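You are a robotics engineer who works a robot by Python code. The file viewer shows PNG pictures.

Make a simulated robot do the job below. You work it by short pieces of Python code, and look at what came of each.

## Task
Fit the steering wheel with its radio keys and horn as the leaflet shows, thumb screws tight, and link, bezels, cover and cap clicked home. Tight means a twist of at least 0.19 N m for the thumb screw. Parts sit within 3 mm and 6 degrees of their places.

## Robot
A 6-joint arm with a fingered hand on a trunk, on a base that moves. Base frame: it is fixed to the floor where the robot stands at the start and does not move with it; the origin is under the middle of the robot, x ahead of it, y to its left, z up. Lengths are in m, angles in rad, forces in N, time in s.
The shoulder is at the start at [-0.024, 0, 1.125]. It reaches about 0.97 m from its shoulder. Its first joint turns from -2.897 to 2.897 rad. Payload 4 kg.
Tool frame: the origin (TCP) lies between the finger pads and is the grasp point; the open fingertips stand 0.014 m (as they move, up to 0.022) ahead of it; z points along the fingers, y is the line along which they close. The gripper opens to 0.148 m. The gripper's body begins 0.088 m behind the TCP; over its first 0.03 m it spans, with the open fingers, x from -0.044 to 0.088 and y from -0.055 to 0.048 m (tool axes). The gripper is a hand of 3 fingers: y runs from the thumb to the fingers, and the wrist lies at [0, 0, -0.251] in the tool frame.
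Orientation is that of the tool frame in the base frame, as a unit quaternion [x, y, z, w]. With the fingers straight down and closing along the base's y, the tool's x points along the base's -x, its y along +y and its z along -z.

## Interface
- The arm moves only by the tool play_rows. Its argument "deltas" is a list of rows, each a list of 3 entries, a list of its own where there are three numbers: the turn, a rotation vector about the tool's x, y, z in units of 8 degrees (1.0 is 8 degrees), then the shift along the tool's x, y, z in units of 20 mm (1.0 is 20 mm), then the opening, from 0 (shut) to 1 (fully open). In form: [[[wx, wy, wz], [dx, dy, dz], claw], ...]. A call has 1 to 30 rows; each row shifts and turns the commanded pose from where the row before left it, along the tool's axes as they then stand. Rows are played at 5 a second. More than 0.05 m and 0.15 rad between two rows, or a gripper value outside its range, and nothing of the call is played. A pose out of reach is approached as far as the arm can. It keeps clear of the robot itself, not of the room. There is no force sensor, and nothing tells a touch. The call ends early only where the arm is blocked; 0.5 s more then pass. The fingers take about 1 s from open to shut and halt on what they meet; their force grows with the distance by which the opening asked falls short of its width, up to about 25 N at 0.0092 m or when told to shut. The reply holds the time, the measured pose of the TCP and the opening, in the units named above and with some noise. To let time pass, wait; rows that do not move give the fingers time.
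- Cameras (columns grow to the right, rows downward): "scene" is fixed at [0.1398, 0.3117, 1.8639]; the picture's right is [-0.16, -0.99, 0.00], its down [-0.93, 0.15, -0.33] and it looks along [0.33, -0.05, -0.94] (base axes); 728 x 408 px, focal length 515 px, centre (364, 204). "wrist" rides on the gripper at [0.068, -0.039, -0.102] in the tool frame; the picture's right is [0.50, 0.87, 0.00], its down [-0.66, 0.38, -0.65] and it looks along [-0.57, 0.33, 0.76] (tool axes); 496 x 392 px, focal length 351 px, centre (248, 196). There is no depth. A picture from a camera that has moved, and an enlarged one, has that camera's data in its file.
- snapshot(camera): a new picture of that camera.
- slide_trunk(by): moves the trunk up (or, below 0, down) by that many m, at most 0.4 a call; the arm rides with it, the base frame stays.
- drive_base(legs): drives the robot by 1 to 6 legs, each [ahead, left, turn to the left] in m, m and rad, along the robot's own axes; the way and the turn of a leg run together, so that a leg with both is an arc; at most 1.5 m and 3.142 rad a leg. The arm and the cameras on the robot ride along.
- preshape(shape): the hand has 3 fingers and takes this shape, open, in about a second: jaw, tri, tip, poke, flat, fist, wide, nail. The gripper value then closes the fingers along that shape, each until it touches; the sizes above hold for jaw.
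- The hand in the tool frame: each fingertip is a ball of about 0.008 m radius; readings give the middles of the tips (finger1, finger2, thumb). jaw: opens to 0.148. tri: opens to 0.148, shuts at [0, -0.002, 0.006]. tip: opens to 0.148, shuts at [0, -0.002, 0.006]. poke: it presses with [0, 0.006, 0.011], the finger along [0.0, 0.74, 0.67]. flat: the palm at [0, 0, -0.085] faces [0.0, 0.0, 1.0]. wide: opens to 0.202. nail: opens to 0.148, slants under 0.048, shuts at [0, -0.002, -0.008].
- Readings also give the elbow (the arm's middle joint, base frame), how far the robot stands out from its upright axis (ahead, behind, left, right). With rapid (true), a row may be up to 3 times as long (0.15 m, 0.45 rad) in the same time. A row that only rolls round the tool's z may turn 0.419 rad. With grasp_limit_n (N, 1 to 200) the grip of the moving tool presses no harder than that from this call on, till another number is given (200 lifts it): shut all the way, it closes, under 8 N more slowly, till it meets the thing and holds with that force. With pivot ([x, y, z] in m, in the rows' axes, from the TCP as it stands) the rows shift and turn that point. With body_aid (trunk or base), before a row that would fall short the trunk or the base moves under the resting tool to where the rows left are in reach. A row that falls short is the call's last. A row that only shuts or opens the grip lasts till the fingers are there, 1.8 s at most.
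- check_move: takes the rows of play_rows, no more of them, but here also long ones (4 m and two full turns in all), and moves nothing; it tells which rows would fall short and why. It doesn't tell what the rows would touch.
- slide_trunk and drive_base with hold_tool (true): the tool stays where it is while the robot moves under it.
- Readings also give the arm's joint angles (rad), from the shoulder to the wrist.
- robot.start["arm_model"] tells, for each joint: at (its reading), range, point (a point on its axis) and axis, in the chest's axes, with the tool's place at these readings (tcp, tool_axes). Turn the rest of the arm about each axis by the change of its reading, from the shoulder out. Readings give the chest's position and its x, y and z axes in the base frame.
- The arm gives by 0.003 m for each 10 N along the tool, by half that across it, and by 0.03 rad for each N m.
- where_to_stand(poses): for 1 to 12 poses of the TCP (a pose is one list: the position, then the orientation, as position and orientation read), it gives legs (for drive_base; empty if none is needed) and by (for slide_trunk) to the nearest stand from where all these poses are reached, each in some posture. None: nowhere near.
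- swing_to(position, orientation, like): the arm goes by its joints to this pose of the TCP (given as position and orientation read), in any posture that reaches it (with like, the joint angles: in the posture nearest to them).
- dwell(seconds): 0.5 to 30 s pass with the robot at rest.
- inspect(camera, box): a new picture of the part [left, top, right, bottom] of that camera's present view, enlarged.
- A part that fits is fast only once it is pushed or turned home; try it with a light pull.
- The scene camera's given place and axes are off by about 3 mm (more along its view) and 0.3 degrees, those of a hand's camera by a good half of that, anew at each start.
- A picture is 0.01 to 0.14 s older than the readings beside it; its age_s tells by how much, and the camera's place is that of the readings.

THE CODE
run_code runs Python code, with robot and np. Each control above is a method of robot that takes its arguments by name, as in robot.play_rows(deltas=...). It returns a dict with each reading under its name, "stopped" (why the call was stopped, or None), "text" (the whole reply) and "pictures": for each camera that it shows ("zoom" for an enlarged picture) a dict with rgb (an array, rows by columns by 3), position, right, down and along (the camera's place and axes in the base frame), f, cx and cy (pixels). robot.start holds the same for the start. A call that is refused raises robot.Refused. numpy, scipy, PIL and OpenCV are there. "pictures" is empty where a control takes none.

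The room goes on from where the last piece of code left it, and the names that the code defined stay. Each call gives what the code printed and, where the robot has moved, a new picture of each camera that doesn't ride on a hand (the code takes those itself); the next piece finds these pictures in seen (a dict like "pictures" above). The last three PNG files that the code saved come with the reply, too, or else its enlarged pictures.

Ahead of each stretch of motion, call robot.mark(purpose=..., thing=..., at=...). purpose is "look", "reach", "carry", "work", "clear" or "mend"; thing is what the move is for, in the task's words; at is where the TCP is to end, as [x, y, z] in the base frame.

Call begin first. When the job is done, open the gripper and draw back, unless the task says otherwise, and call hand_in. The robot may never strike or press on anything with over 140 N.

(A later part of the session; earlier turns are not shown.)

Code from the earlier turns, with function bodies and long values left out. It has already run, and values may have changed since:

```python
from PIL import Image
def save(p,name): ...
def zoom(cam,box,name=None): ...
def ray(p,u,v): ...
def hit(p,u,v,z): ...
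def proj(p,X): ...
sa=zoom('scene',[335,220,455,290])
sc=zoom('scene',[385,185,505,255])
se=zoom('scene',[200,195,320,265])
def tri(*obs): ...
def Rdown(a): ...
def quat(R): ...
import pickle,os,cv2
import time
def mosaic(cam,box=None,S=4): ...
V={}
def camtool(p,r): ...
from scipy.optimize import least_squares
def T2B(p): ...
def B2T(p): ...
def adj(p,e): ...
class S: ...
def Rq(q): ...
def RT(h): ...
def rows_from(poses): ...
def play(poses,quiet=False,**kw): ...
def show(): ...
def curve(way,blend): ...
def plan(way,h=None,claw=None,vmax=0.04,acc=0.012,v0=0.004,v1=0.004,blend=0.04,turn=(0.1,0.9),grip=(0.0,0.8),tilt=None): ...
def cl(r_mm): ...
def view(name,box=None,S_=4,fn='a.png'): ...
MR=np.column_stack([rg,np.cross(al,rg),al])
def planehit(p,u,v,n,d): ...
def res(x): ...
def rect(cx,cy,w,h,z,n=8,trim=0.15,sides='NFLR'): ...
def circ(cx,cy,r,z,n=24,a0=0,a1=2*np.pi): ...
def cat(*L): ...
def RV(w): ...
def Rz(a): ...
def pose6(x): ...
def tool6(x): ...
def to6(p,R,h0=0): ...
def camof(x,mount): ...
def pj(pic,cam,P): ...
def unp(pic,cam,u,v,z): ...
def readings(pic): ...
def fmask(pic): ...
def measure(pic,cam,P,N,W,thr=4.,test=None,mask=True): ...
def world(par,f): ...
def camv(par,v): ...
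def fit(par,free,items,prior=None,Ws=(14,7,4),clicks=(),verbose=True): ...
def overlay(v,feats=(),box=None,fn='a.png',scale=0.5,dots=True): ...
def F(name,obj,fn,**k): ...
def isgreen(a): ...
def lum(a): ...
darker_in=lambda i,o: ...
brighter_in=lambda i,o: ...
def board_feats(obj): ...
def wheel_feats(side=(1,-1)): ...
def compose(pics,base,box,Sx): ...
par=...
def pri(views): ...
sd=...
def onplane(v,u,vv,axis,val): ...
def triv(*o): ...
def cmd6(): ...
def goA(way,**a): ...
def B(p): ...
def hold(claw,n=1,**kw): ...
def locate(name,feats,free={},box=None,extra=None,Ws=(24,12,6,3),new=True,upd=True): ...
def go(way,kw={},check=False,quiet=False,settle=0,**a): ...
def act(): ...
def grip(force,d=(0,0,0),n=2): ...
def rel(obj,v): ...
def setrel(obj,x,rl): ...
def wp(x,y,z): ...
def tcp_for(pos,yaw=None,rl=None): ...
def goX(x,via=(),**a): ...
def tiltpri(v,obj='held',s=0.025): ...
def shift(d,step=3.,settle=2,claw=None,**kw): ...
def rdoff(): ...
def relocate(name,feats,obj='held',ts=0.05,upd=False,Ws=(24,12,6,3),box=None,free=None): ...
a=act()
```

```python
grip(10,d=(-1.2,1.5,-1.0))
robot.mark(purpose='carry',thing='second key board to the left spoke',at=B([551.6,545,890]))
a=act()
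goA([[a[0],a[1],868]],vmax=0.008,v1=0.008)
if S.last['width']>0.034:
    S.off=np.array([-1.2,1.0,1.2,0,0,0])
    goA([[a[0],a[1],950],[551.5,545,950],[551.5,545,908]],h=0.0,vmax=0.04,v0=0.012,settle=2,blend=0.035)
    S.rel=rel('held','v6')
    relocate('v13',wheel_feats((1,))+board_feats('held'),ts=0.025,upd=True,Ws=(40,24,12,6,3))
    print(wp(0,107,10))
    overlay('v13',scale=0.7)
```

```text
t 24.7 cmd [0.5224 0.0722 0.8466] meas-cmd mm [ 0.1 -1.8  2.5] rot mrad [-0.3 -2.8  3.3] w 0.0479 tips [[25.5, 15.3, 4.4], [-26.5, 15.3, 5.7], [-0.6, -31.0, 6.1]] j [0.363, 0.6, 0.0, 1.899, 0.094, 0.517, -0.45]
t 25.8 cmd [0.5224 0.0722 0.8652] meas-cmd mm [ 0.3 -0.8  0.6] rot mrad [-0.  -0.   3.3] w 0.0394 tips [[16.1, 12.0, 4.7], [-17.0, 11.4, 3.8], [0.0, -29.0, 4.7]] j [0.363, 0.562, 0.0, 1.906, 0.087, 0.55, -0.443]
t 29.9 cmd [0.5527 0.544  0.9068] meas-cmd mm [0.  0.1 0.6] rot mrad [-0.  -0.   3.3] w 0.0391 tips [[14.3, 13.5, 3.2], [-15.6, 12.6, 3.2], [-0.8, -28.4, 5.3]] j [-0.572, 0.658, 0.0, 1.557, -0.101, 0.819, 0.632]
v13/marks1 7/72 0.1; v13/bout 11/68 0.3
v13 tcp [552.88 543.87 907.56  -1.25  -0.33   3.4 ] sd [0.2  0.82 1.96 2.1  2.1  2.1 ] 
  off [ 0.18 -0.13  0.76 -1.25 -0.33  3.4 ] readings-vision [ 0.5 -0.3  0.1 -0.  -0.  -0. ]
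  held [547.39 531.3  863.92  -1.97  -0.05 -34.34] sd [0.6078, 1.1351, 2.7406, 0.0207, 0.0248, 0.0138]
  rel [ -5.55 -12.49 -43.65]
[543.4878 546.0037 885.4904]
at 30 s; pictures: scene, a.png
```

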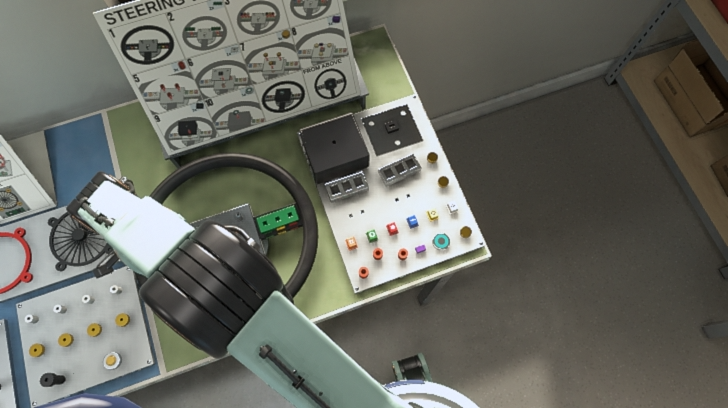

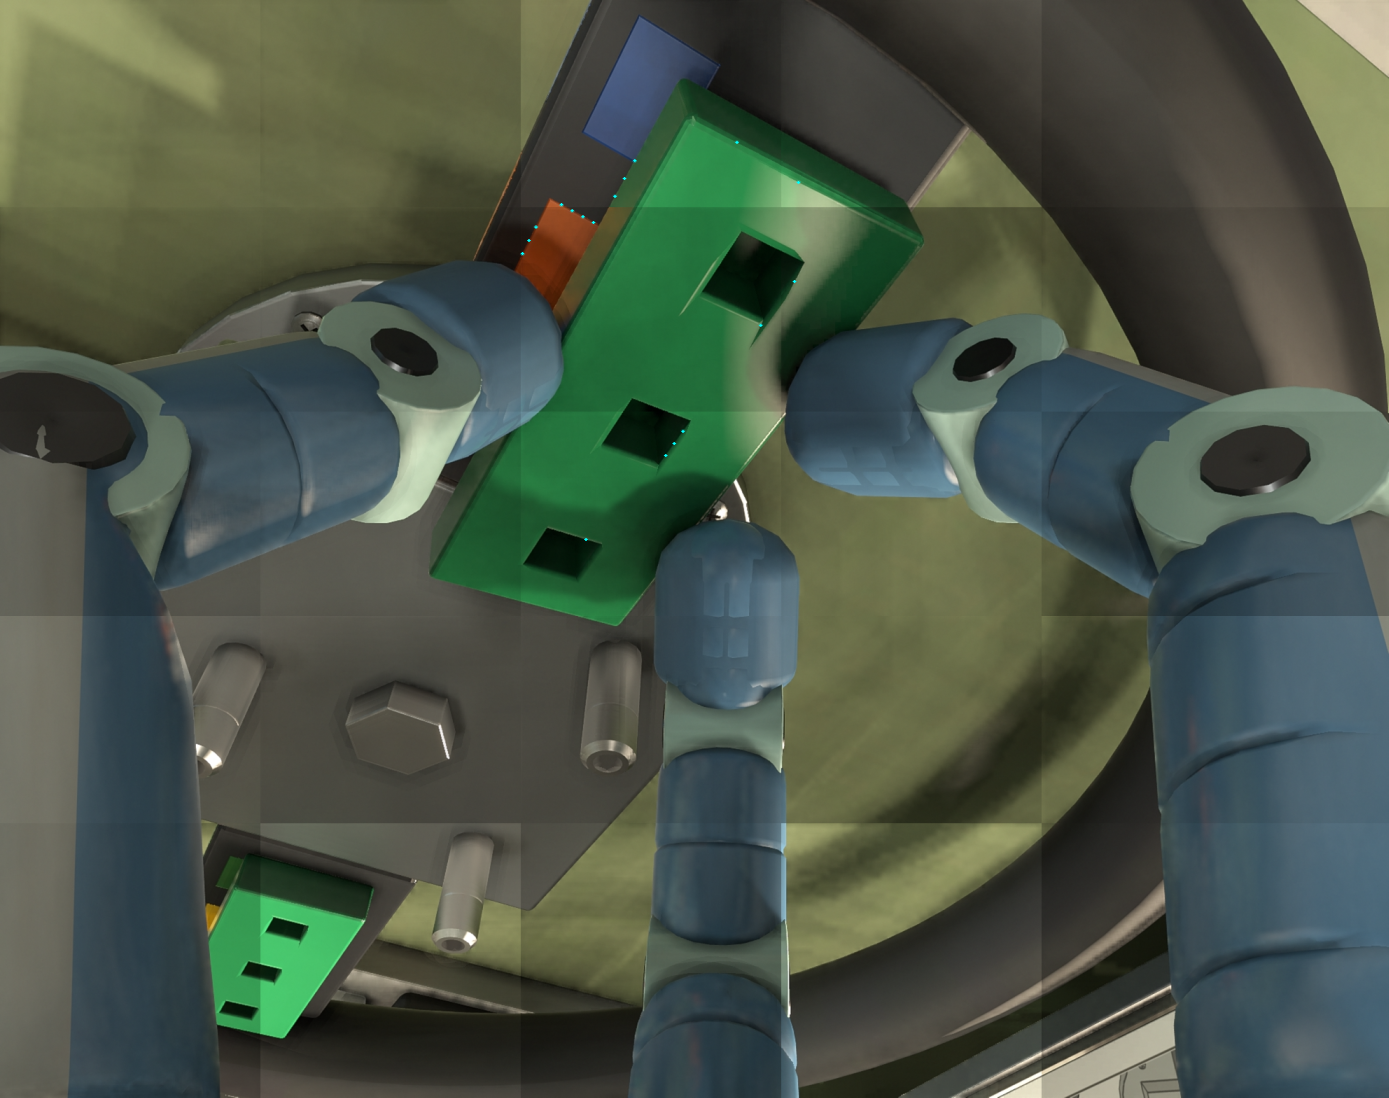

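```python
def fmask(pic):
    if 'fm' not in pic:
        im=cv2.resize(pic['rgb'],None,fx=.25,fy=.25,interpolation=cv2.INTER_AREA);h=cv2.cvtColor(im,cv2.COLOR_RGB2HSV).astype(int)
        m=((h[...,0]>88)&(h[...,0]<108)&(h[...,1]>40)&(h[...,1]<160)&(h[...,2]>35)).astype(np.uint8)
        m=cv2.morphologyEx(m,cv2.MORPH_OPEN,np.ones((5,5),np.uint8));m=cv2.morphologyEx(m,cv2.MORPH_CLOSE,np.ones((11,11),np.uint8))
        pic['fm']=cv2.dilate(m,np.ones((7,7),np.uint8))
    return pic['fm']
V['v13'].pop('fm')
setrel('held',par['v13'],rel('held','v6') if False else (np.array([-8,1,-3.]),np.eye(3)))
k=1/0.7
cl_=[('v13','held',[x,y,0],u*k,v*k) for x,y,u,v in [(-15.3,38.7,692,120),(15.3,38.7,922,240),(15.3,-38.7,618,624),(-15.3,-38.7,431,575),(-4.3,30.3,745,230),(4.3,30.3,803,261),(4.3,21.7,761,325),(-4.3,21.7,702,291),(-4.3,4.3,634,399),(4.3,4.3,690,421),(-4.3,-4.3,603,445),(4.3,-4.3,660,466),(-4.3,-21.7,549,528),(4.3,-21.7,601,544),(-4.3,-30.3,524,564),(4.3,-30.3,578,580)]]
fit(par,dict(held=None),[],clicks=cl_,Ws=(0,));print(par['held'])
locate('v13',wheel_feats((1,))+board_feats('held')+board_feats('BR'),free=dict(held=None),new=False,Ws=(8,4,3))
print(rel('held','v13')[0])
overlay('v13',box=[400,0,1500,1100],scale=0.8)
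```

```text
[546.3204 542.4157 900.6499   0.0575   0.1577   0.004 ]
v13/marks1 15/72 0.1; v13/bholes 53/72 0.2; v13/bout 31/68 0.4; v13/bholes 42/72 0.2; v13/bout 7/68 2.3
v13 tcp [552.7  543.88 907.55  -0.91  -0.37   1.49] sd [0.1  0.11 0.43 1.8  2.1  0.6 ] 
  off [-0.   -0.12  0.75 -0.91 -0.37  1.49] readings-vision [ 0.6 -0.3  0.2 -0.3  0.   1.9]
  held [545.89 542.91 901.45  64.96 152.85   2.29] sd [0.1911, 0.3352, 0.7265, 0.0084, 0.0173, 0.0037]
[-6.8119 -0.9619 -6.0934]
at 30 s; pictures: a.png
```

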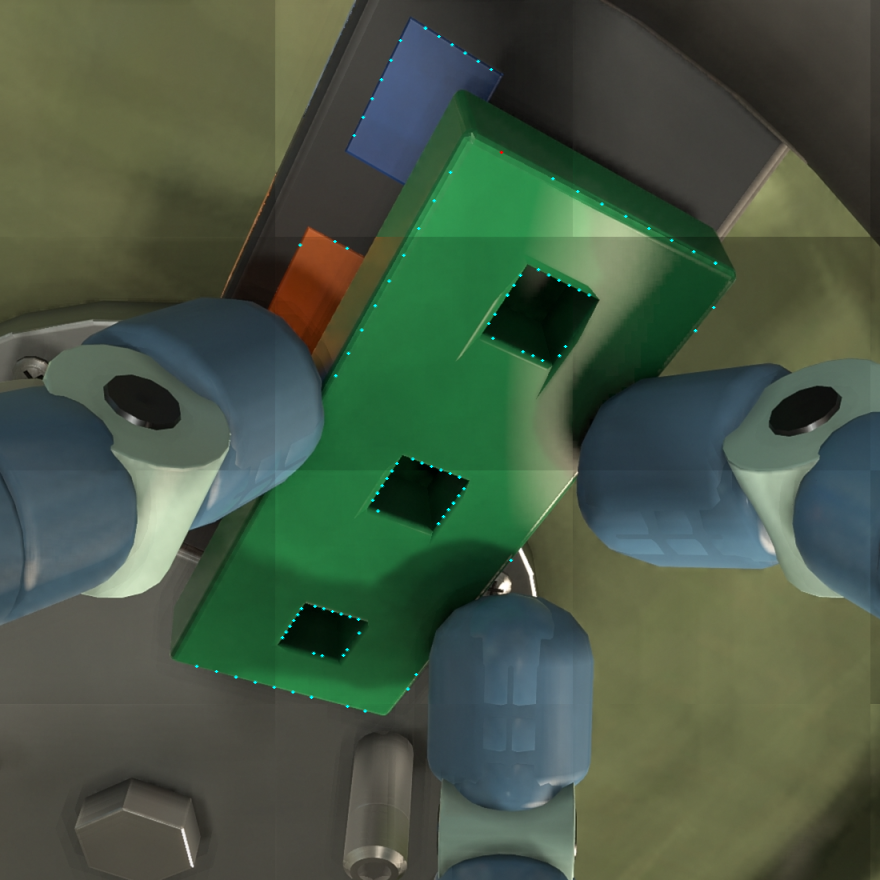

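```python
S.rel=rel('held','v13')
x=tcp_for(wp(-0.2,107.2,10+10));print(x)
goX(x,vmax=0.002,v0=0.002,v1=0.002,settle=2,turn=(0,1))
relocate('v14',wheel_feats((1,))+board_feats('held')+board_feats('BR')[:1],ts=0.5,upd=True,Ws=(16,8,4,3))
print(wp(0,107,10))
overlay('v14',box=[400,0,1500,1100],scale=0.7)
```

```text
[549.0995 547.586  902.4743  -0.0664  -0.153   -0.0022]
t 31.1 cmd [0.5491 0.5477 0.9017] meas-cmd mm [-0.7  1.   1. ] rot mrad [-0.8 -0.2  4.7] w 0.0391 tips [[14.3, 13.5, 3.2], [-15.6, 12.6, 3.2], [-0.8, -28.4, 5.3]] j [-0.646, 0.628, 0.0, 1.662, -0.353, 0.689, 0.897]
v14/marks1 13/72 0.1; v14/bholes 45/72 0.1; v14/bout 27/68 0.8; v14/bholes 50/72 0.2
v14 tcp [ 548.38  547.62  901.6   -64.73 -152.41    0.73] sd [0.14 0.27 0.46 1.7  2.1  0.6 ] 
  off [-0.73 -0.09 -0.12  0.79  0.2   4.44] readings-vision [-0.4  0.6  0.6 -0.2 -0.   0.7]
  held [542.69 546.   894.37  -4.34  -7.12  -2.32] sd [0.3451, 0.5413, 0.817, 0.0115, 0.0191, 0.0053]
  rel [-6.73 -1.17 -6.38]
[543.4878 546.0037 885.4904]
at 31 s; pictures: scene, a.png
```

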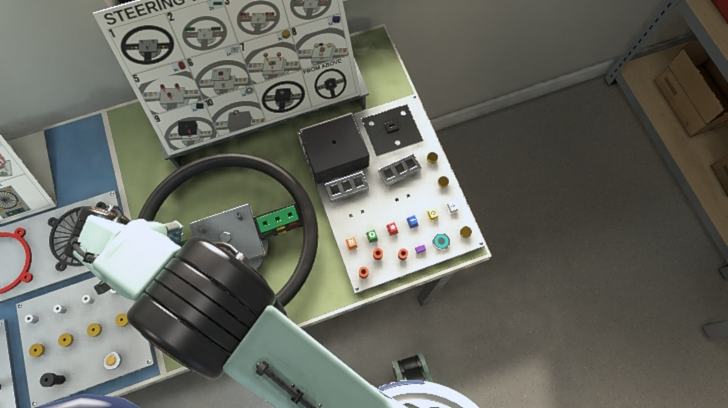

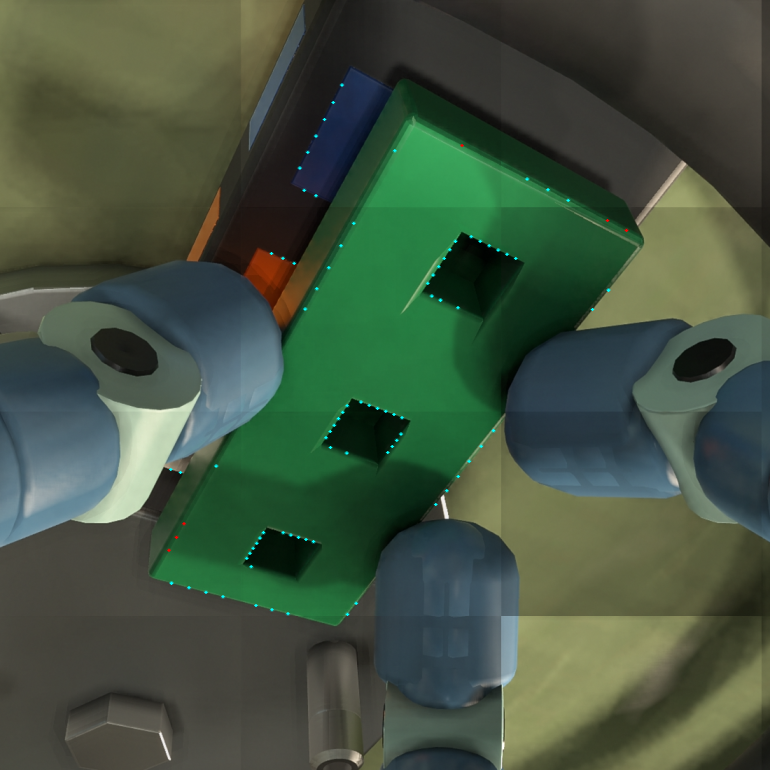

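```python
shift([[0.4,0.2,-1],[0,0,-4]],step=1.5,settle=1)
relocate('v15',wheel_feats((1,))+board_feats('held')+board_feats('BR')[:1],ts=0.5,Ws=(16,8,4,3))
```

```text
t 32.4 cmd [0.5495 0.5479 0.8967] meas-cmd mm [-1.4 -0.6 -0.1] rot mrad [-0.8 -0.2  4.7] w 0.0389 tips [[14.3, 13.5, 3.2], [-15.6, 12.6, 3.2], [-0.8, -28.4, 5.3]] j [-0.646, 0.637, 0.0, 1.663, -0.358, 0.681, 0.904]
v15/marks1 12/72 0.2; v15/bholes 46/72 0.1; v15/bout 30/68 0.8; v15/bholes 52/72 0.2
v15 tcp [ 548.22  548.1   896.78  -64.49 -152.44    0.19] sd [0.13 0.26 0.42 1.6  2.1  0.6 ] 
  off [-1.28  0.19  0.05  1.03  0.17  3.91] readings-vision [ 0.4 -0.9 -0.2 -0.6 -0.1  1.2]
  held [542.72 546.56 889.76   0.15  -1.89   2.99] sd [0.3347, 0.5177, 0.7766, 0.0105, 0.0186, 0.0049]
  rel [-6.51 -1.1  -6.19]
at 32 s; pictures: scene, 517_zoom.png, 518_zoom.png, 519_zoom.png
```

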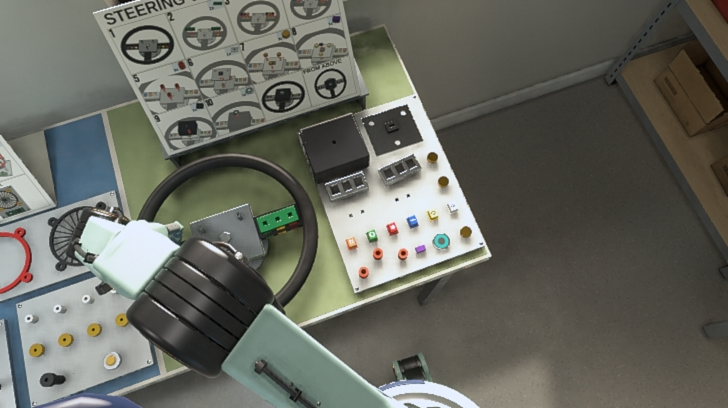

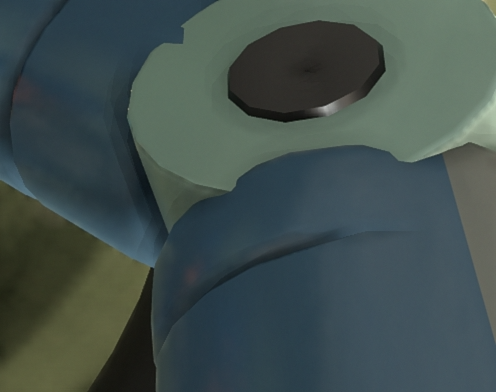

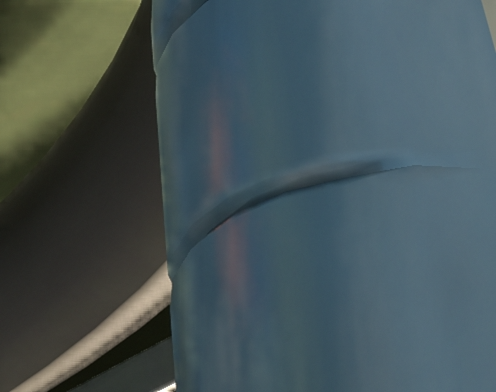

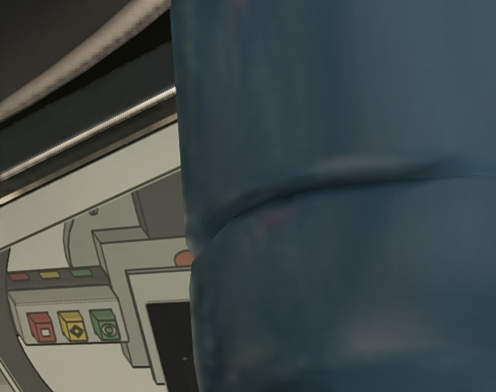

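```python
robot.mark(purpose='work',thing='press second key board home',at=B([548.2,548,892]))
shift([[0,0,-5.8]],step=2.5,settle=1)
robot.mark(purpose='clear',thing='second key board',at=B([548,546,930]))
play([(S.p+[0,0,0.001],S.R.copy(),cl(29)),(S.p+[0,0,0.002],S.R.copy(),cl(36))],quiet=True)
S.off=np.array([-0.6,0.,0.6,0,0,0.003])
goA([[548,546,930]],h=0,vmax=0.012,settle=2,turn=(0.25,1))
par['BL']=np.r_[wp(0,107,10),0,0,0]
relocate('v16',wheel_feats((1,))+board_feats('BL')+board_feats('BR')[:1],obj=None,free=dict(BL=[0,1,2,5]),upd=True)
overlay('v16',scale=0.7)
```

```text
t 33.4 cmd [0.5495 0.5479 0.8909] meas-cmd mm [-0.8  1.5  2.6] rot mrad [ 2.1 -0.5  4.9] w 0.0391 tips [[13.9, 14.2, 2.9], [-14.5, 14.4, 3.3], [-0.8, -28.4, 5.3]] j [-0.644, 0.646, 0.0, 1.662, -0.358, 0.675, 0.904]
t 35.6 cmd [0.5486 0.546  0.9294] meas-cmd mm [-2.2 -0.1  0.9] rot mrad [-4.4 -1.  -1. ] w 0.0568 tips [[31.1, 17.7, 6.2], [-31.7, 17.7, 5.5], [0.3, -36.4, 6.1]] j [-0.585, 0.613, 0.0, 1.567, -0.101, 0.852, 0.644]
v16/marks1 20/72 0.4; v16/bholes 54/72 0.3; v16/bout 33/68 0.9; v16/bholes 50/72 0.3
v16 tcp [547.28 545.11 929.79  -3.62  -1.73  -2.42] sd [0.14 0.21 0.49 1.8  2.1  0.6 ] 
  off [-1.32 -0.89  0.39 -3.62 -1.73 -2.42] readings-vision [-0.3 -0.2  0.6 -0.3  0.1  1.4]
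  BL [543.64 546.26 885.23   0.     0.     4.79] sd [0.1271, 0.2706, 0.5271, 0.0033]
at 36 s; pictures: scene, a.png
```

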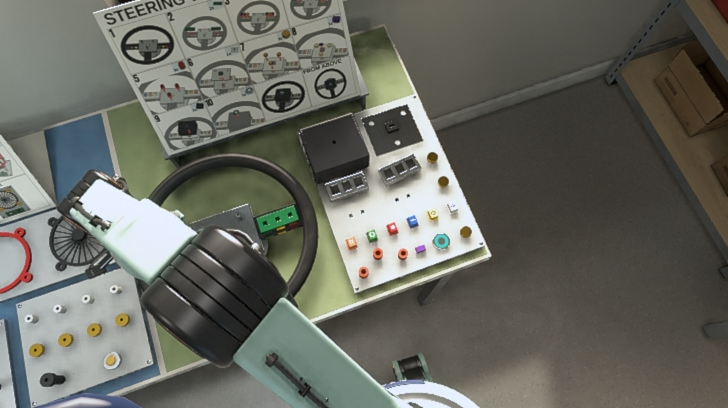

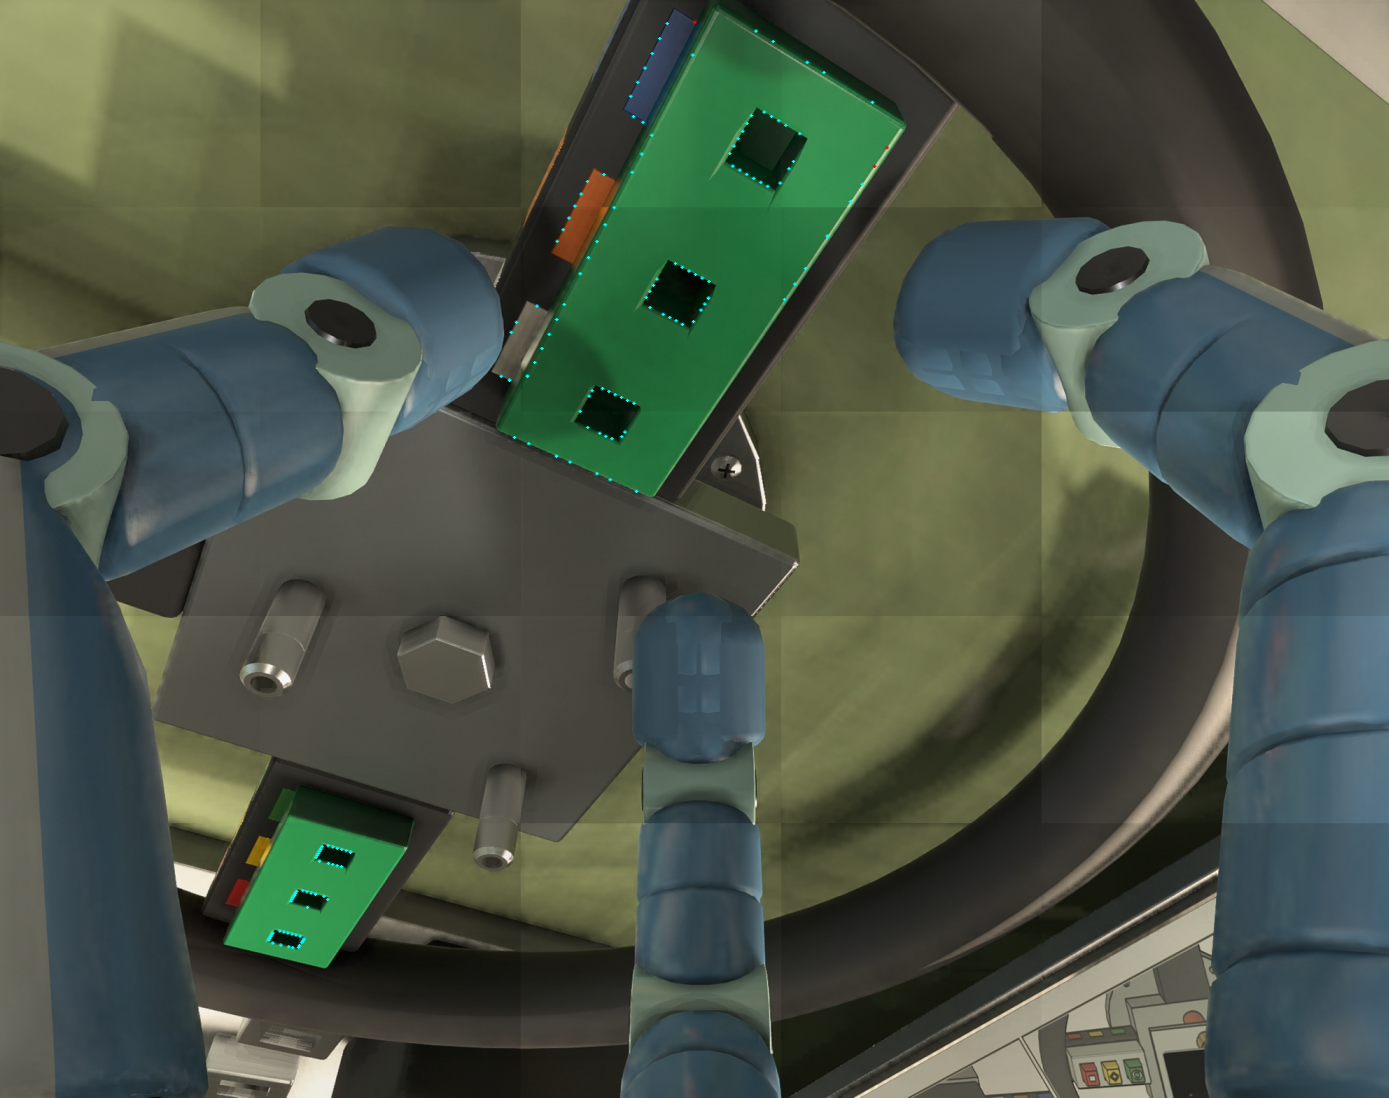

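```python
def pk(v,u,vv,z): return unp(V[v],camv(par,v),u,vv,z).round(1)
def s2(p,u,v):  # scene zoom pixel -> s0 mosaic pixel
    q=V['s0'];return ('s0',q['cx']+q['f']*(u-p['cx'])/p['f'],q['cy']+q['f']*(v-p['cy'])/p['f'])
print('green top',triv(('v2',398,257),('v1',885,62),s2(sa,231,84)))
c=lambda u,v:(250+u/2.2,40+v/2.2)
for n,(u,v),z in [('chamfer NL',(165,200),849.5),('chamfer FL',(588,420),849.5),('chamfer NR',(88,500),849.5),('top NL',(175,250),851),('top FL',(545,450),851),('body bot NL',(255,126),837),('body bot FL',(652,338),837),('fl NL',(230,66),837),('fl FL',(710,322),837),('fl FR',(588,640),837),('fl bot NL',(237,55),835)]:
    print(n,pk('v2',*c(u,v),z))
# rim: torus silhouettes from v1, v16 and the scene
def torus_sil(p,v,ang,side):
    R0,r0,z0=p['rim'];c=camv(p,v)[0];w=p['wheel'][:3];e=np.c_[np.cos(ang),np.sin(ang),0*ang];C=w+R0*e+[0,0,z0];d=c-C
    de=(d*e).sum(1);dz=d[:,2];a=np.arctan2(dz,de)+side*np.arccos(r0/np.hypot(de,dz));return C+r0*(np.cos(a)[:,None]*e+np.sin(a)[:,None]*[0,0,1])
cl_r={'v1':[(966,850),(1200,420),(1500,277),(1750,237),(1063,850),(1300,516),(1600,391),(1750,376),(1400,1125),(1450,1205)],'v16':[(u/.7,v/.7) for u,v in [(1148,530),(1195,0),(1302,230),(990,135),(640,948),(600,1048),(1000,830)]]}
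def rr(x):
    out=[]
    for v,L in cl_r.items():
        P=np.vstack([torus_sil(dict(par,rim=x),v,np.linspace(0,2*np.pi,4000),s) for s in(1,-1)]);cam=camv(par,v);P=P[((P-cam[0])@cam[1])[:,2]>20];q=pj(V[v],cam,P)
        out+=[np.linalg.norm(q-u,axis=1).min() for u in L]
    return np.array(out)
s=least_squares(rr,[165,14,-4.],loss='soft_l1',diff_step=0.01);print('rim',s.x,s.fun.round(0))
print('studN',triv(('v16',266/.7,682/.7),('v1',1677,823),s2(sd,526,207))[0]-par['wheel'][:3],'studR',triv(('v16',492/.7,859/.7),('v13',455/.7,943/.7),('v1',1419,914),s2(se,235,112))[0]-par['wheel'][:3],'studL',triv(('v13',608/.7,760/.7),('v1',1607,997),s2(sd,365,71))[0]-par['wheel'][:3])
print('hub FL',triv(('v16',798/.7,563/.7),s2(sd,304,50))[0]-par['wheel'][:3],'hub FR',triv(('v16',557/.7,840/.7),('v11',400+829/.7,185/.7),('v1',1291,877))[0]-par['wheel'][:3])
overlay('v12',box=[0,0,520,480],scale=1.6,dots=False)
```

```text
green top (array([457. , 162.2, 850.5]), [0.16, 0.11, 0.1])
chamfer NL [447.2 170.7 849.5]
chamfer FL [466.8 170.6 849.5]
chamfer NR [447.1 155.  849.5]
top NL [448.4 169.4 851. ]
top FL [465.6 169.  851. ]
body bot NL [447.1 170.4 837. ]
body bot FL [466.8 170.3 837. ]
fl NL [445.4 172.5 837. ]
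fl FL [469.1 172.5 837. ]
fl FR [468.8 153.4 837. ]
fl bot NL [445.1 172.3 835. ]
rim [167.4907  14.5812   4.9102] [ 2. 17.  8.  5.  1.  0.  3.  2.  1.  2.  4.  4.  2.  2.  0.  1. 28.]
Traceback (most recent call last):
  File "code35", line 20, in <module>
    print('studN',triv(('v16',266/.7,682/.7),('v1',1677,823),s2(sd,526,207))[0]-par['wheel'][:3],'studR',triv(('v16',492/.7,859/.7),('v13',455/.7,943/.7),('v1',1419,914),s2(se,235,112))[0]-par['wheel'][:3],'studL',triv(('v13',608/.7,760/.7),('v1',1607,997),s2(sd,365,71))[0]-par['wheel'][:3])
                                                             ~~^^^^^^^^^^^^
  File "code35", line 3, in s2
    q=V['s0'];return ('s0',q['cx']+q['f']*(u-p['cx'])/p['f'],q['cy']+q['f']*(v-p['cy'])/p['f'])
                                             ~^^^^^^
KeyError: 'cx'
at 36 s; pictures: none, as the robot has not moved
```

```python
KEY=dict(orange=[457.1,207.2],green=[457.0,162.2],red=[456.8,117.2],blue=[456.7,72.2],yellow=[456.6,27.1],white=[456.4,-17.9])
print('blue',triv(('v12',202,288),s2(sc,177,205)))
S.off=np.array([-0.6,-0.5,1.5,0,0,0])
k=KEY['blue']
robot.mark(purpose='reach',thing='blue key',at=B([k[0],k[1]+2,851]))
goA([[535,480,945],[k[0],k[1]+2,935],[k[0],k[1]+2,851.5]],h=np.pi/2,claw=cl(23),vmax=0.042,v1=0.002,settle=2,turn=(0.03,0.8),grip=(0.1,0.7))
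view('k1');V['k1']['c6']=cmd6();overlay('k1',scale=0.7)
```

```text
blue (array([456.4,  72.7, 851.9]), [0.38, 0.38])
t 39.7 cmd [0.4573 0.0747 0.85  ] meas-cmd mm [ 1.6  1.1 -0.4] rot mrad [-0.2 -2.   0.2] w 0.0293 tips [[19.6, 11.9, 5.7], [-19.2, 11.1, 6.1], [0.3, -22.8, 5.8]] j [0.41, 0.51, 0.0, 2.115, 0.136, 0.394, -2.107]
at 40 s; pictures: scene, a.png
```

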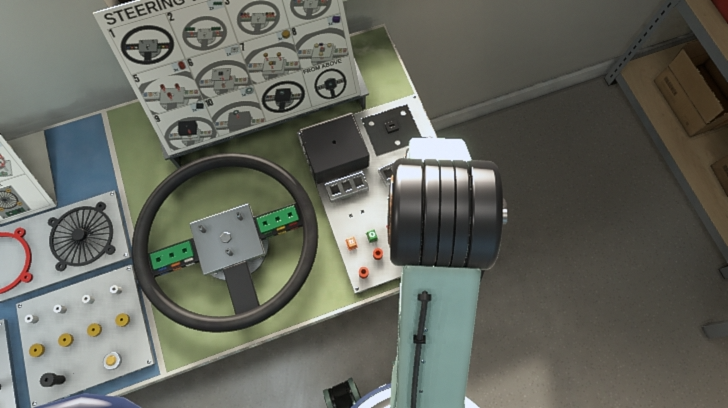

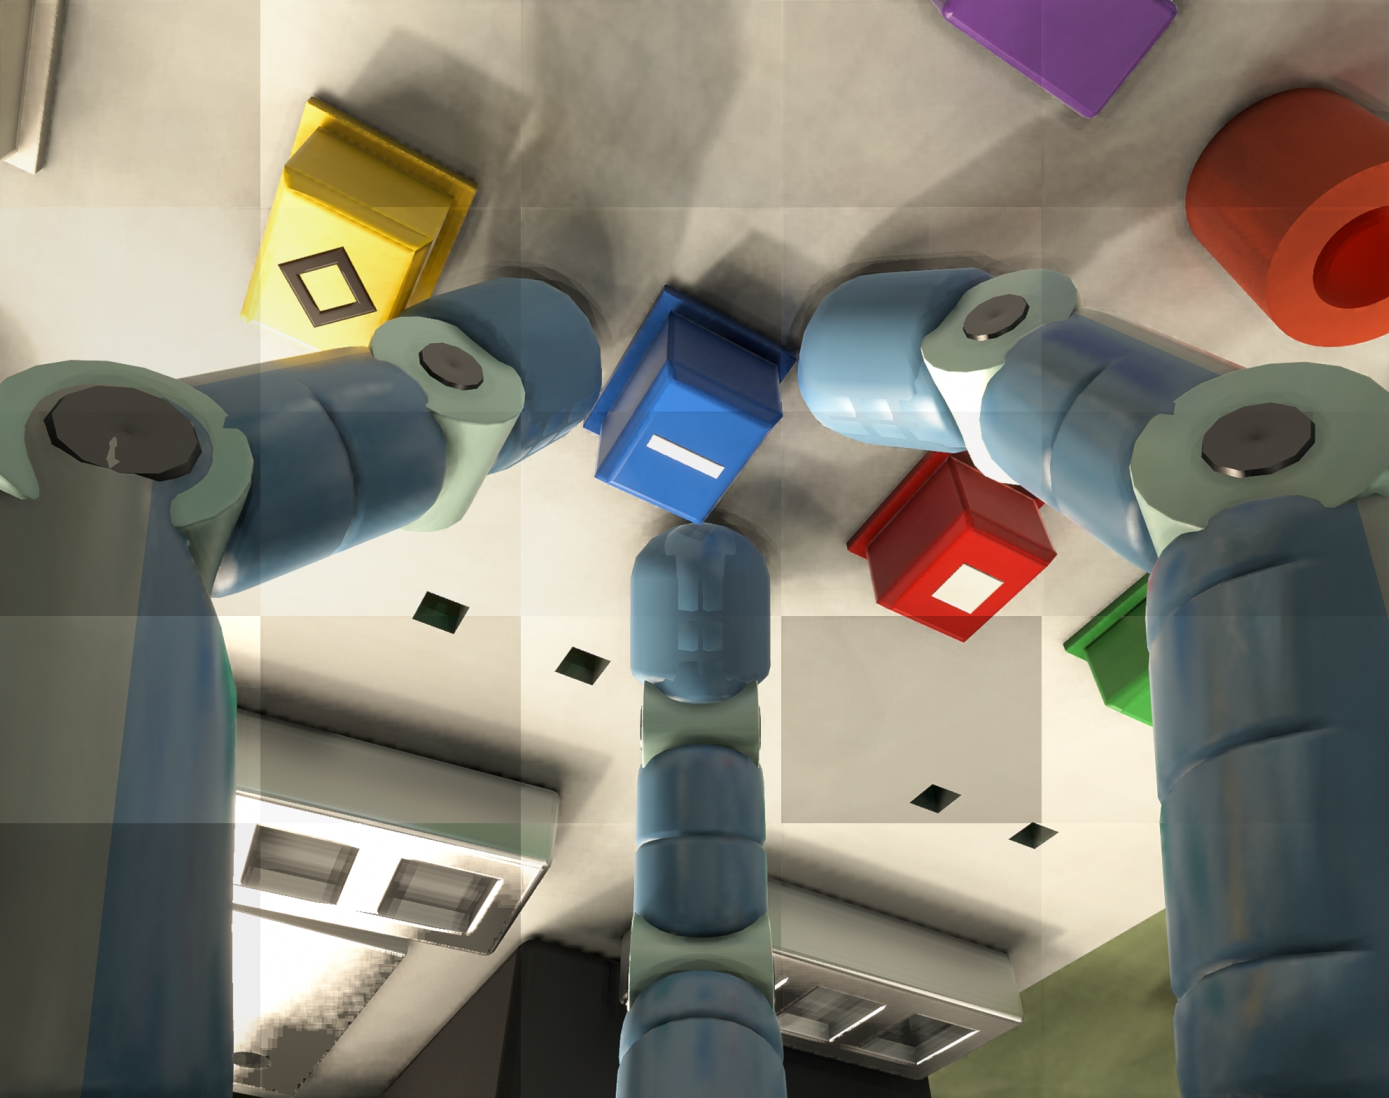

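```python
def ortho(v,c,half,z,res=0.1):
    g=np.arange(half,-half,-res);U,W=np.meshgrid(c[0]+g,c[1]+g,indexing='ij');P=np.c_[U.ravel(),W.ravel(),np.full(U.size,z)]
    q=(pj(V[v],camv(par,v),P)-0.5).reshape(U.shape+(2,)).astype(np.float32);return cv2.remap(V[v]['rgb'],q[...,0],q[...,1],cv2.INTER_CUBIC)
V['k1']['rd']=readings(V['k1']);par['k1']=np.mean(V['k1']['rd'],0)
ims=[np.hstack([ortho(v,KEY[k],14,850.7,0.14) for k in KEY]) for v in('s0','v0','k1')]
Image.fromarray(np.vstack(ims)).save('a.png')
for u,v in [(440,612),(582,665),(935,798),(1033,834)]: print(pk('k1',u/.7,v/.7,835))
```

```text
[513.2  58.1 835. ]
[513.1  83.9 835. ]
[513.1 161.2 835. ]
[512.8 186.7 835. ]
at 40 s; pictures: a.png
```

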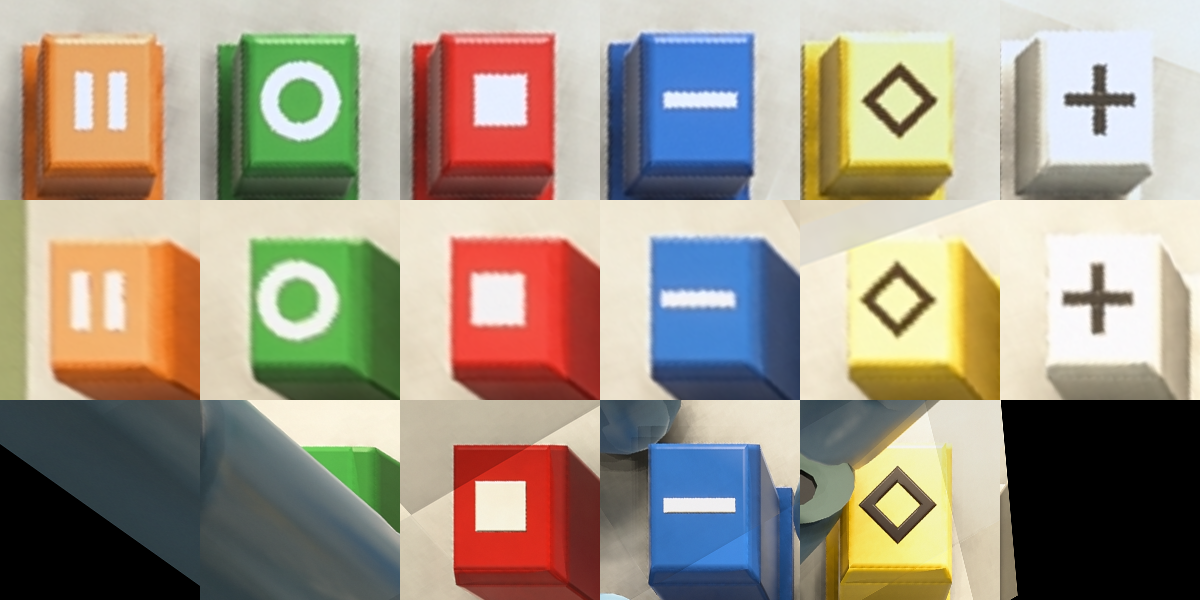

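```python
def seg(a,b,nrm,n=6,trim=0.15):
    a,b=np.array(a,float),np.array(b,float);t=np.linspace(trim,1-trim,n)[:,None];return a+(b-a)*t,np.tile(np.array(nrm,float)/np.linalg.norm(nrm),(n,1))
def diamond(r,z,sg=1): return cat(*[seg([sx*r,0,z],[0,sy*r,z],[sg*sx,sg*sy,0]) for sx in(1,-1) for sy in(1,-1)])
def neg(c): return c[0],-c[1]
SYM=dict(orange=lambda s:cat(*[cat(rect(0,y*s[2],s[0],s[1],0,6,0.15,'LR'),rect(0,y*s[2],s[0],s[1],0,3,0.3,'NF')) for y in(1,-1)]),
 green=lambda s:cat(circ(0,0,s[0],0,24),neg(circ(0,0,s[1],0,16))),red=lambda s:rect(0,0,s[0],s[0],0,8),
 blue=lambda s:cat(rect(0,0,s[1],s[0],0,10,0.1,'NF'),rect(0,0,s[1],s[0],0,4,0.3,'LR')),
 yellow=lambda s:cat(diamond(s[0],0),diamond(s[1],0,-1)),
 white=lambda s:cat(*[rect(0,y*3,s[1],3,0,3,0.1,'NF') for y in(1,-1)],*[rect(y*3,0,3,s[1],0,3,0.1,'LR') for y in(1,-1)],rect(0,0,s[1],s[0],0,3,0.3,'LR'),rect(0,0,s[0],s[1],0,3,0.3,'NF')))
par.update(d_orange=np.array([8,2.4,2.4]),d_green=np.array([5.5,3.2]),d_red=np.array([7.]),d_blue=np.array([10,2.]),d_yellow=np.array([5.4,3.2]),d_white=np.array([10,1.8]),kd=np.array([24,20,15.8,20,16,1.3,2.]))
whiter=lambda i,o:i.min(-1)>o.min(-1)+25
def sat(a): return (a.max(-1)-a.min(-1))/(a.max(-1)+1)
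def sym_feat(k,obj=None): return F(k,obj or k,lambda p:SYM[k](p['d_'+k]),test=darker_in if k in('yellow','white') else whiter,mask=False,thr=8)
def key_feats(k,obj,sides):
    far=''.join(s for s in 'NFLR' if s not in sides)
    kc={'blue':lambda a:(a[...,2]>1.5*a[...,0])&(sat(a)>0.62),'orange':lambda a:(a[...,0]>1.2*a[...,1])&(sat(a)>0.45),'red':lambda a:a[...,0]>2*a[...,1],'yellow':lambda a:(a[...,0]>0.95*a[...,1])&(sat(a)>0.5),'green':lambda a:(a[...,1]>1.2*a[...,0])&(a[...,0]>1.0*a[...,2]),'white':lambda a:sat(a)<0.3}[k]
    t=lambda i,o:kc(i)&~kc(o)
    if k in('white','green'): t=lambda i,o:kc(i)
    return [sym_feat(k,obj),F('flange',obj,lambda p:rect(0,0,p['kd'][0],p['kd'][1],-p['kd'][2],14,0.06,sides),test=t,thr=2.5),
       F('far',obj,lambda p:rect(0,0,p['kd'][3],p['kd'][4],-p['kd'][5],12,0.1,far),test=t,thr=2.5)]
for k in KEY: par[k]=np.r_[KEY[k],850.7,0,0,0]
par['tray']=np.array([514.8,123.1,835,0,0,-0.003]);par['td']=np.array([7.5,52.,13.])
trayh=F('trayholes','tray',lambda p:cat(*[rect(0,a*p['td'][1]+b*p['td'][2],p['td'][0],p['td'][0],0,5,0.2) for a in(1,-1) for b in(1,-1)]),test=lambda i,o:(lum(i)<0.45*lum(o))&(sat(o)<0.3),thr=10)
views=['v0','v1','v2','v3b','v6','v11','v12','v13','v16','k1']
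def pri(views,stale=('v2','v3','v5')):
    def f(p):
        out=[p['mount']/[1.7,1.7,3,.003,.003,.003],p['scene']/[3,3,6,.005,.005,.005],[((MR@p['mount'][:3])[2]-1.3)/0.4]]
        for v in views:
            if 'rd' not in V[v]: V[v]['rd']=readings(V[v])
            s=np.array([.7,.7,2.5 if v in stale else .7,.002,.002,.002])
            a,b=V[v]['rd'];out+=[(p[v]-a)/s,(p[v]-b)/s]
        return out
    return f
par['k1'][0]+=1.7;par['k1'][1]+=0.3
fit(par,dict(k1=None),[('k1',f) for f in [trayh]+[sym_feat(k) for k in('blue','red','yellow')]],pri(['k1']),Ws=(20,10,5))
I={'s0':board_feats('bL')[:1]+board_feats('bR')[:1]+wheel_feats()+[sym_feat(k) for k in KEY],
 'v0':board_feats('bL')[:1]+board_feats('bR')[:1]+[sym_feat(k) for k in KEY],
 'v1':board_feats('bL')[:1]+board_feats('bR')[:1]+wheel_feats()+[sym_feat(k) for k in('green','orange')],
 'v2':board_feats('bL')[:1]+board_feats('bR')[:1]+key_feats('green','green','L')[:2],
 'v3b':board_feats('bL')[:1]+board_feats('bR')[:1]+key_feats('green','green','L')[1:2],
 'v6':wheel_feats((-1,))[:1]+[trayh],'v11':wheel_feats((-1,))[:1]+board_feats('BR')[:1]+[trayh],
 'v12':board_feats('bR')[:1]+key_feats('blue','blue','L'),
 'v13':wheel_feats((1,))[:1]+board_feats('BR')[:1],'v16':wheel_feats((1,))[:1]+board_feats('BR')[:1]+board_feats('BL')[:1],
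 'k1':[trayh]+key_feats('blue','blue','NR')+key_feats('red','red','NR')+key_feats('yellow','yellow','N')[:2]}
items=[(v,f) for v in I for f in I[v]]
free=dict(mount=None,scene=None,wheel=[0,1,2,5],bL=[0,1,2,5],bR=[0,1,2,5],BL=[0,1,2,5],BR=[0,1,2,5],tray=[0,1,2,5],td=None,bd=[2],wd=[0,1,2,3],kd=[0,1,2,3,4])
for v in views: free[v]=None
for k in KEY: free[k]=[0,1,2,5] if k!='green' else [0,1,2];free['d_'+k]=None
base_pr=pri(views)
def pr(p): return base_pr(p)+[(p['kd'][:5]-[24,20,15.8,20,16])/0.4,[(p[k][2]-p['blue'][2])/0.05 for k in KEY],[(p['bL'][2]-p['bR'][2])/0.05,(p['BL'][2]-p['BR'][2])/0.1]]
t=time.time();sdv=fit(par,free,items,pr,Ws=(10,5,3));print(time.time()-t)
for k in free: print(k,par[k],sdv[k][:3])
overlay('k1',box=[300,100,1700,1300],scale=0.8)
```

```text
k1/trayholes 64/80 1.0; k1/blue 26/28 0.5; k1/red 32/32 0.4; k1/yellow 41/48 0.5
s0/bholes 68/72 0.1; s0/bholes 72/72 0.1; s0/marks1 68/72 0.1; s0/holes1 27/32 0.1; s0/marks-1 69/72 0.1; s0/holes-1 31/32 0.1; s0/orange 36/36 0.0; s0/green 35/40 0.2; s0/red 26/32 0.3; s0/blue 28/28 0.3; s0/yellow 47/48 0.4; s0/white 36/36 0.1; v0/bholes 63/72 0.2; v0/bholes 56/72 0.2; v0/orange 31/36 0.3; v0/green 32/40 0.3; v0/red 27/32 0.4; v0/blue 25/28 0.4; v0/yellow 39/48 0.3; v0/white 36/36 0.1; v1/bholes 69/72 0.3; v1/bholes 51/72 0.3; v1/marks1 56/72 0.1; v1/holes1 21/32 0.1; v1/marks-1 56/72 0.1; v1/holes-1 30/32 0.1; v1/green 39/40 0.1; v1/orange 36/36 0.1; v2/bholes 43/72 0.4; v2/bholes 47/72 0.4; v2/green 33/40 0.4; v2/flange 11/14 1.0; v3b/bholes 35/72 0.4; v3b/bholes 52/72 0.1; v3b/flange 13/14 0.7; v6/marks-1 18/72 0.4; v6/trayholes 37/80 0.1; v11/marks-1 12/72 0.8; v11/bholes 41/72 0.2; v11/trayholes 38/80 0.1; v12/bholes 42/72 0.2; v12/blue 17/28 0.4; v12/far 17/36 0.3; v13/marks1 18/72 0.1; v13/bholes 42/72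 0.1; v16/marks1 19/72 0.3; v16/bholes 52/72 0.3; v16/bholes 56/72 0.3; k1/trayholes 70/80 0.1; k1/blue 25/28 0.1; k1/far 3/24 1.4; k1/red 29/32 0.3; k1/flange 9/28 0.4; k1/far 22/24 0.1; k1/yellow 48/48 0.1; k1/flange 13/14 0.1
58.46703743934631
mount [-0.2634  1.8315  3.31    0.001  -0.0031  0.0016] [0.4152, 0.3583, 0.3713]
scene [ 1.0143  0.8259  1.6931 -0.0054  0.0031  0.0004] [1.8818, 2.3821, 0.792]
wheel [542.8977 438.5677 874.9559   0.       0.      -0.001 ] [0.4312, 0.3443, 0.5572]
bL [514.6985 174.5743 844.0468   0.       0.      -0.0025] [0.3139, 0.3202, 0.5201]
bR [514.5235  70.5351 844.0525   0.       0.      -0.0006] [0.3064, 0.3138, 0.5212]
BL [543.0487 546.346  885.8595   0.       0.       0.0037] [0.4852, 0.3852, 0.578]
BR [542.5011 331.9981 885.8683   0.       0.       0.0033] [0.356, 0.4825, 0.5766]
tray [514.4685 122.5203 833.9373   0.       0.      -0.0005] [0.3292, 0.3374, 0.5429]
td [ 7.257  51.9615 12.9982] [0.0794, 0.1293, 0.062]
bd [30.5343 77.4741  8.5909] [0.0408]
wd [-13.6734  11.6438  16.0473   3.1328   0.1   ] [0.1432, 0.1429, 0.1117]
kd [24.0821 20.0756 15.7688 19.0416 15.4688  1.3     2.    ] [0.2374, 0.2729, 0.2432]
v0 [ 322.6429 -125.0668 1090.0716   -0.0002   -0.0005    1.3825] [0.4076, 0.3801, 0.433]
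v1 [ 438.3716  179.6151 1089.6686    0.0004   -0.0006    1.5658] [0.3824, 0.3549, 0.3298]
v2 [521.5397 174.7192 895.8978   0.0002   0.0015   0.0007] [0.2499, 0.2458, 0.3331]
v3b [521.9702 174.1667 848.7338  -0.0017  -0.0007  -0.0026] [0.247, 0.2577, 0.2988]
v6 [550.953  330.7452 917.0676  -0.002   -0.0009   0.0245] [0.2241, 0.2576, 0.373]
v11 [552.224  330.586  925.4277  -0.0003  -0.0015   0.003 ] [0.2241, 0.3728, 0.3565]
v12 [524.3571  68.7567 849.0599  -0.0001  -0.0021   0.0038] [0.294, 0.2625, 0.3039]
v13 [552.8788 543.556  907.7415  -0.0017  -0.0002   0.0028] [0.2985, 0.2354, 0.3416]
v16 [547.4145 545.0685 930.3013  -0.0036  -0.0019  -0.001 ] [0.3009, 0.248, 0.3384]
k1 [459.0457  75.1049 849.4166  -0.0016  -0.0021   1.5702] [0.3747, 0.3275, 0.3055]
orange [456.7311 206.707  850.0935   0.       0.       0.0004] [0.3352, 0.3565, 0.502]
d_orange [7.9916 2.4173 2.3572] [0.2511, 0.1838, 0.0918]
green [456.639  161.7177 850.0889   0.       0.       0.    ] [0.3144, 0.336, 0.5009]
d_green [5.4799 3.1385] [0.0539, 0.0694]
red [456.5738 116.7024 850.0907   0.       0.      -0.0029] [0.3204, 0.3659, 0.5018]
d_red [7.0599] [0.1136]
blue [456.5599  71.6517 850.0895   0.       0.       0.0006] [0.3106, 0.3318, 0.5]
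d_blue [10.0489  1.96  ] [0.1752, 0.0732]
yellow [456.3927  26.6348 850.0912   0.       0.      -0.0025] [0.3238, 0.3265, 0.5021]
d_yellow [5.5274 3.1826] [0.0593, 0.0572]
white [456.2581 -18.3601 850.0901   0.       0.      -0.0005] [0.3632, 0.3541, 0.5025]
d_white [9.7817 1.7401] [0.3488, 0.2472]
at 40 s; pictures: a.png
```

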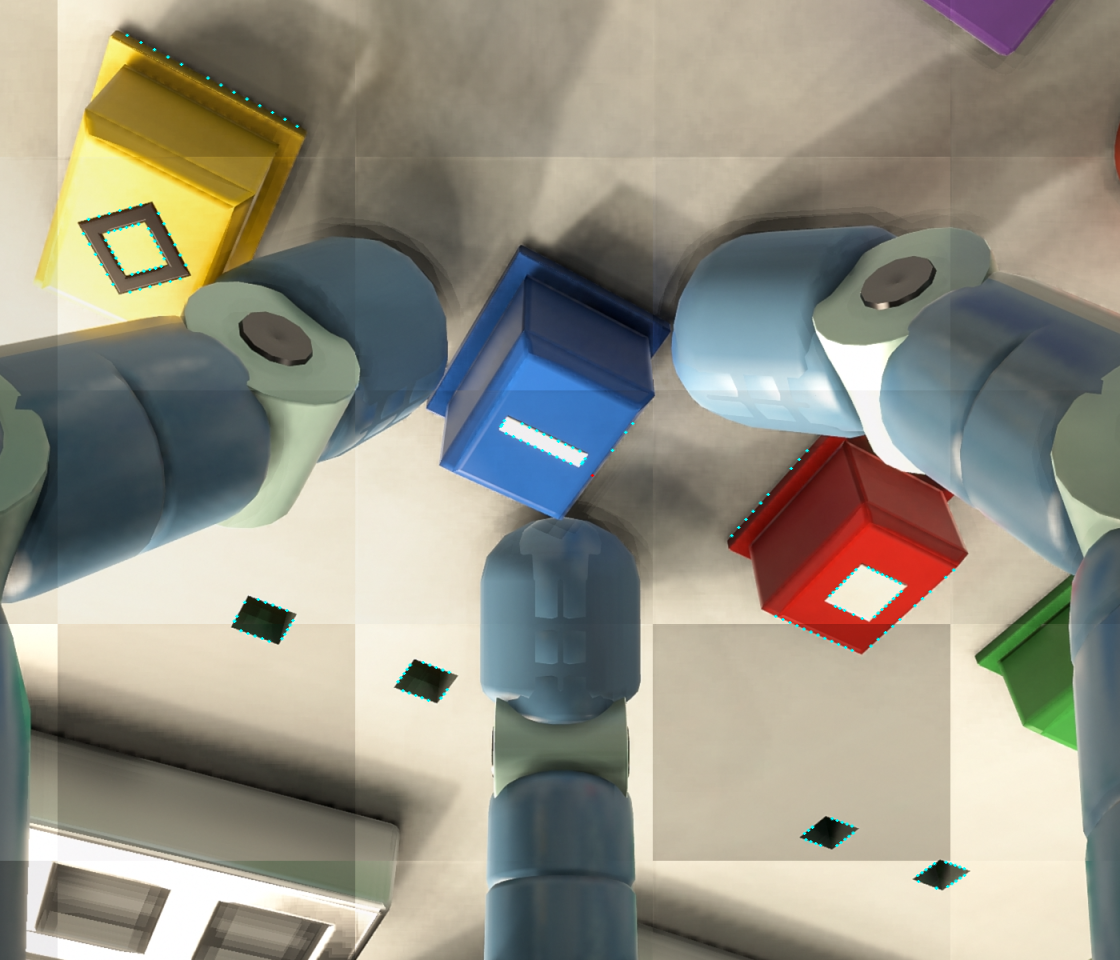

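```python
par['ko']=np.zeros(4)
def key_feats(k,obj,sides):
    far=''.join({'N':'F','F':'N','L':'R','R':'L'}[s] for s in sides)
    kc={'blue':lambda a:(a[...,2]>1.25*a[...,1])&(sat(a)>0.45),'orange':lambda a:(a[...,0]>1.2*a[...,1])&(sat(a)>0.4),'red':lambda a:a[...,0]>1.8*a[...,1],'yellow':lambda a:(a[...,0]>0.97*a[...,1])&(sat(a)>0.42),'green':lambda a:(a[...,1]>1.15*a[...,0])&(a[...,0]>0.95*a[...,2]),'white':lambda a:sat(a)<0.35}[k]
    t=lambda i,o:kc(i)&~kc(o)
    if k in('white','green'): t=lambda i,o:kc(i)
    def fl(p): return cat(*[rect(0,0,24+2*p['ko'][i],20+2*p['ko'][i],-15.85,14,0.06,s) for i,s in enumerate(sides)])
    def fa(p): return cat(*[rect(0,0,19.05+2*p['ko'][2+i],15.45+2*p['ko'][2+i],-1.3,12,0.1,s) for i,s in enumerate(far)])
    return [sym_feat(k,obj),F('flange',obj,fl,test=t,thr=2.5,mask=False),F('far',obj,fa,test=t,thr=2.5,mask=False)]
fit(par,dict(ko=None),[('k1',f) for f in key_feats('blue','blue','NR')],lambda p:[p['ko']/0.5],Ws=(6,3));print(par['ko'])
S.off=par['k1']-V['k1']['c6'];S.bias=np.zeros(6)
grip(8,d=par['blue'][:3]+[0,1.6,0.6]-par['k1'][:3])
S.rel=(np.array([0,-1.6,-0.6]),Rz(-np.pi/2))
def rel(obj,v):
    p,R=pose6(par[v]);q,Q=pose6(par[obj]);return R.T@(q-p),R.T@Q
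def expect_rel(obj,x):
    p,R=pose6(x);q,Q=pose6(par[obj]);return R.T@(q-p),R.T@Q
S.rel=expect_rel('blue',cmd6()+rdoff());S.bias=np.zeros(6)
relocate('k2',[trayh,sym_feat('red'),sym_feat('yellow')]+key_feats('blue','held','NR'),Ws=(20,10,5,3),ts=0.1)
print(par['blue'])
overlay('k2',box=[600,250,1400,900],scale=1.2)
```

```text
k1/blue 28/28 0.1; k1/flange 4/28 0.1; k1/far 11/24 0.3
[-0.0212 -0.0182 -0.0029  0.0255]
t 41.0 cmd [0.4548 0.0728 0.8513] meas-cmd mm [2.2 0.8 1.4] rot mrad [-0.2 -2.   0.2] w 0.0178 tips [[15.2, 8.8, 6.5], [-15.3, 8.1, 6.3], [0.2, -16.2, 5.7]] j [0.415, 0.504, 0.0, 2.122, 0.14, 0.394, -2.115]
k2/trayholes 74/80 0.1; k2/red 29/32 0.2; k2/yellow 47/48 0.1; k2/blue 27/28 0.1; k2/flange 7/28 0.2; k2/far 12/24 0.1
k2 tcp [ 456.7    73.42  850.65   -1.58   -2.78 1570.09] sd [0.08 0.04 0.11 1.1  1.1  0.8 ] 
  off [ 1.89  0.57 -0.62 -1.58 -2.78 -0.71] readings-vision [ 0.  -0.3  1.3  0.4 -0.1  0.1]
  held [455.53  70.51 851.37   2.87  11.14  -6.67] sd [0.4372, 0.2407, 0.6694, 0.0294, 0.012, 0.0198]
  rel [-2.91  1.16  0.71]
[456.5599  71.6517 850.0895   0.       0.       0.0006]
at 41 s; pictures: scene, a.png
```

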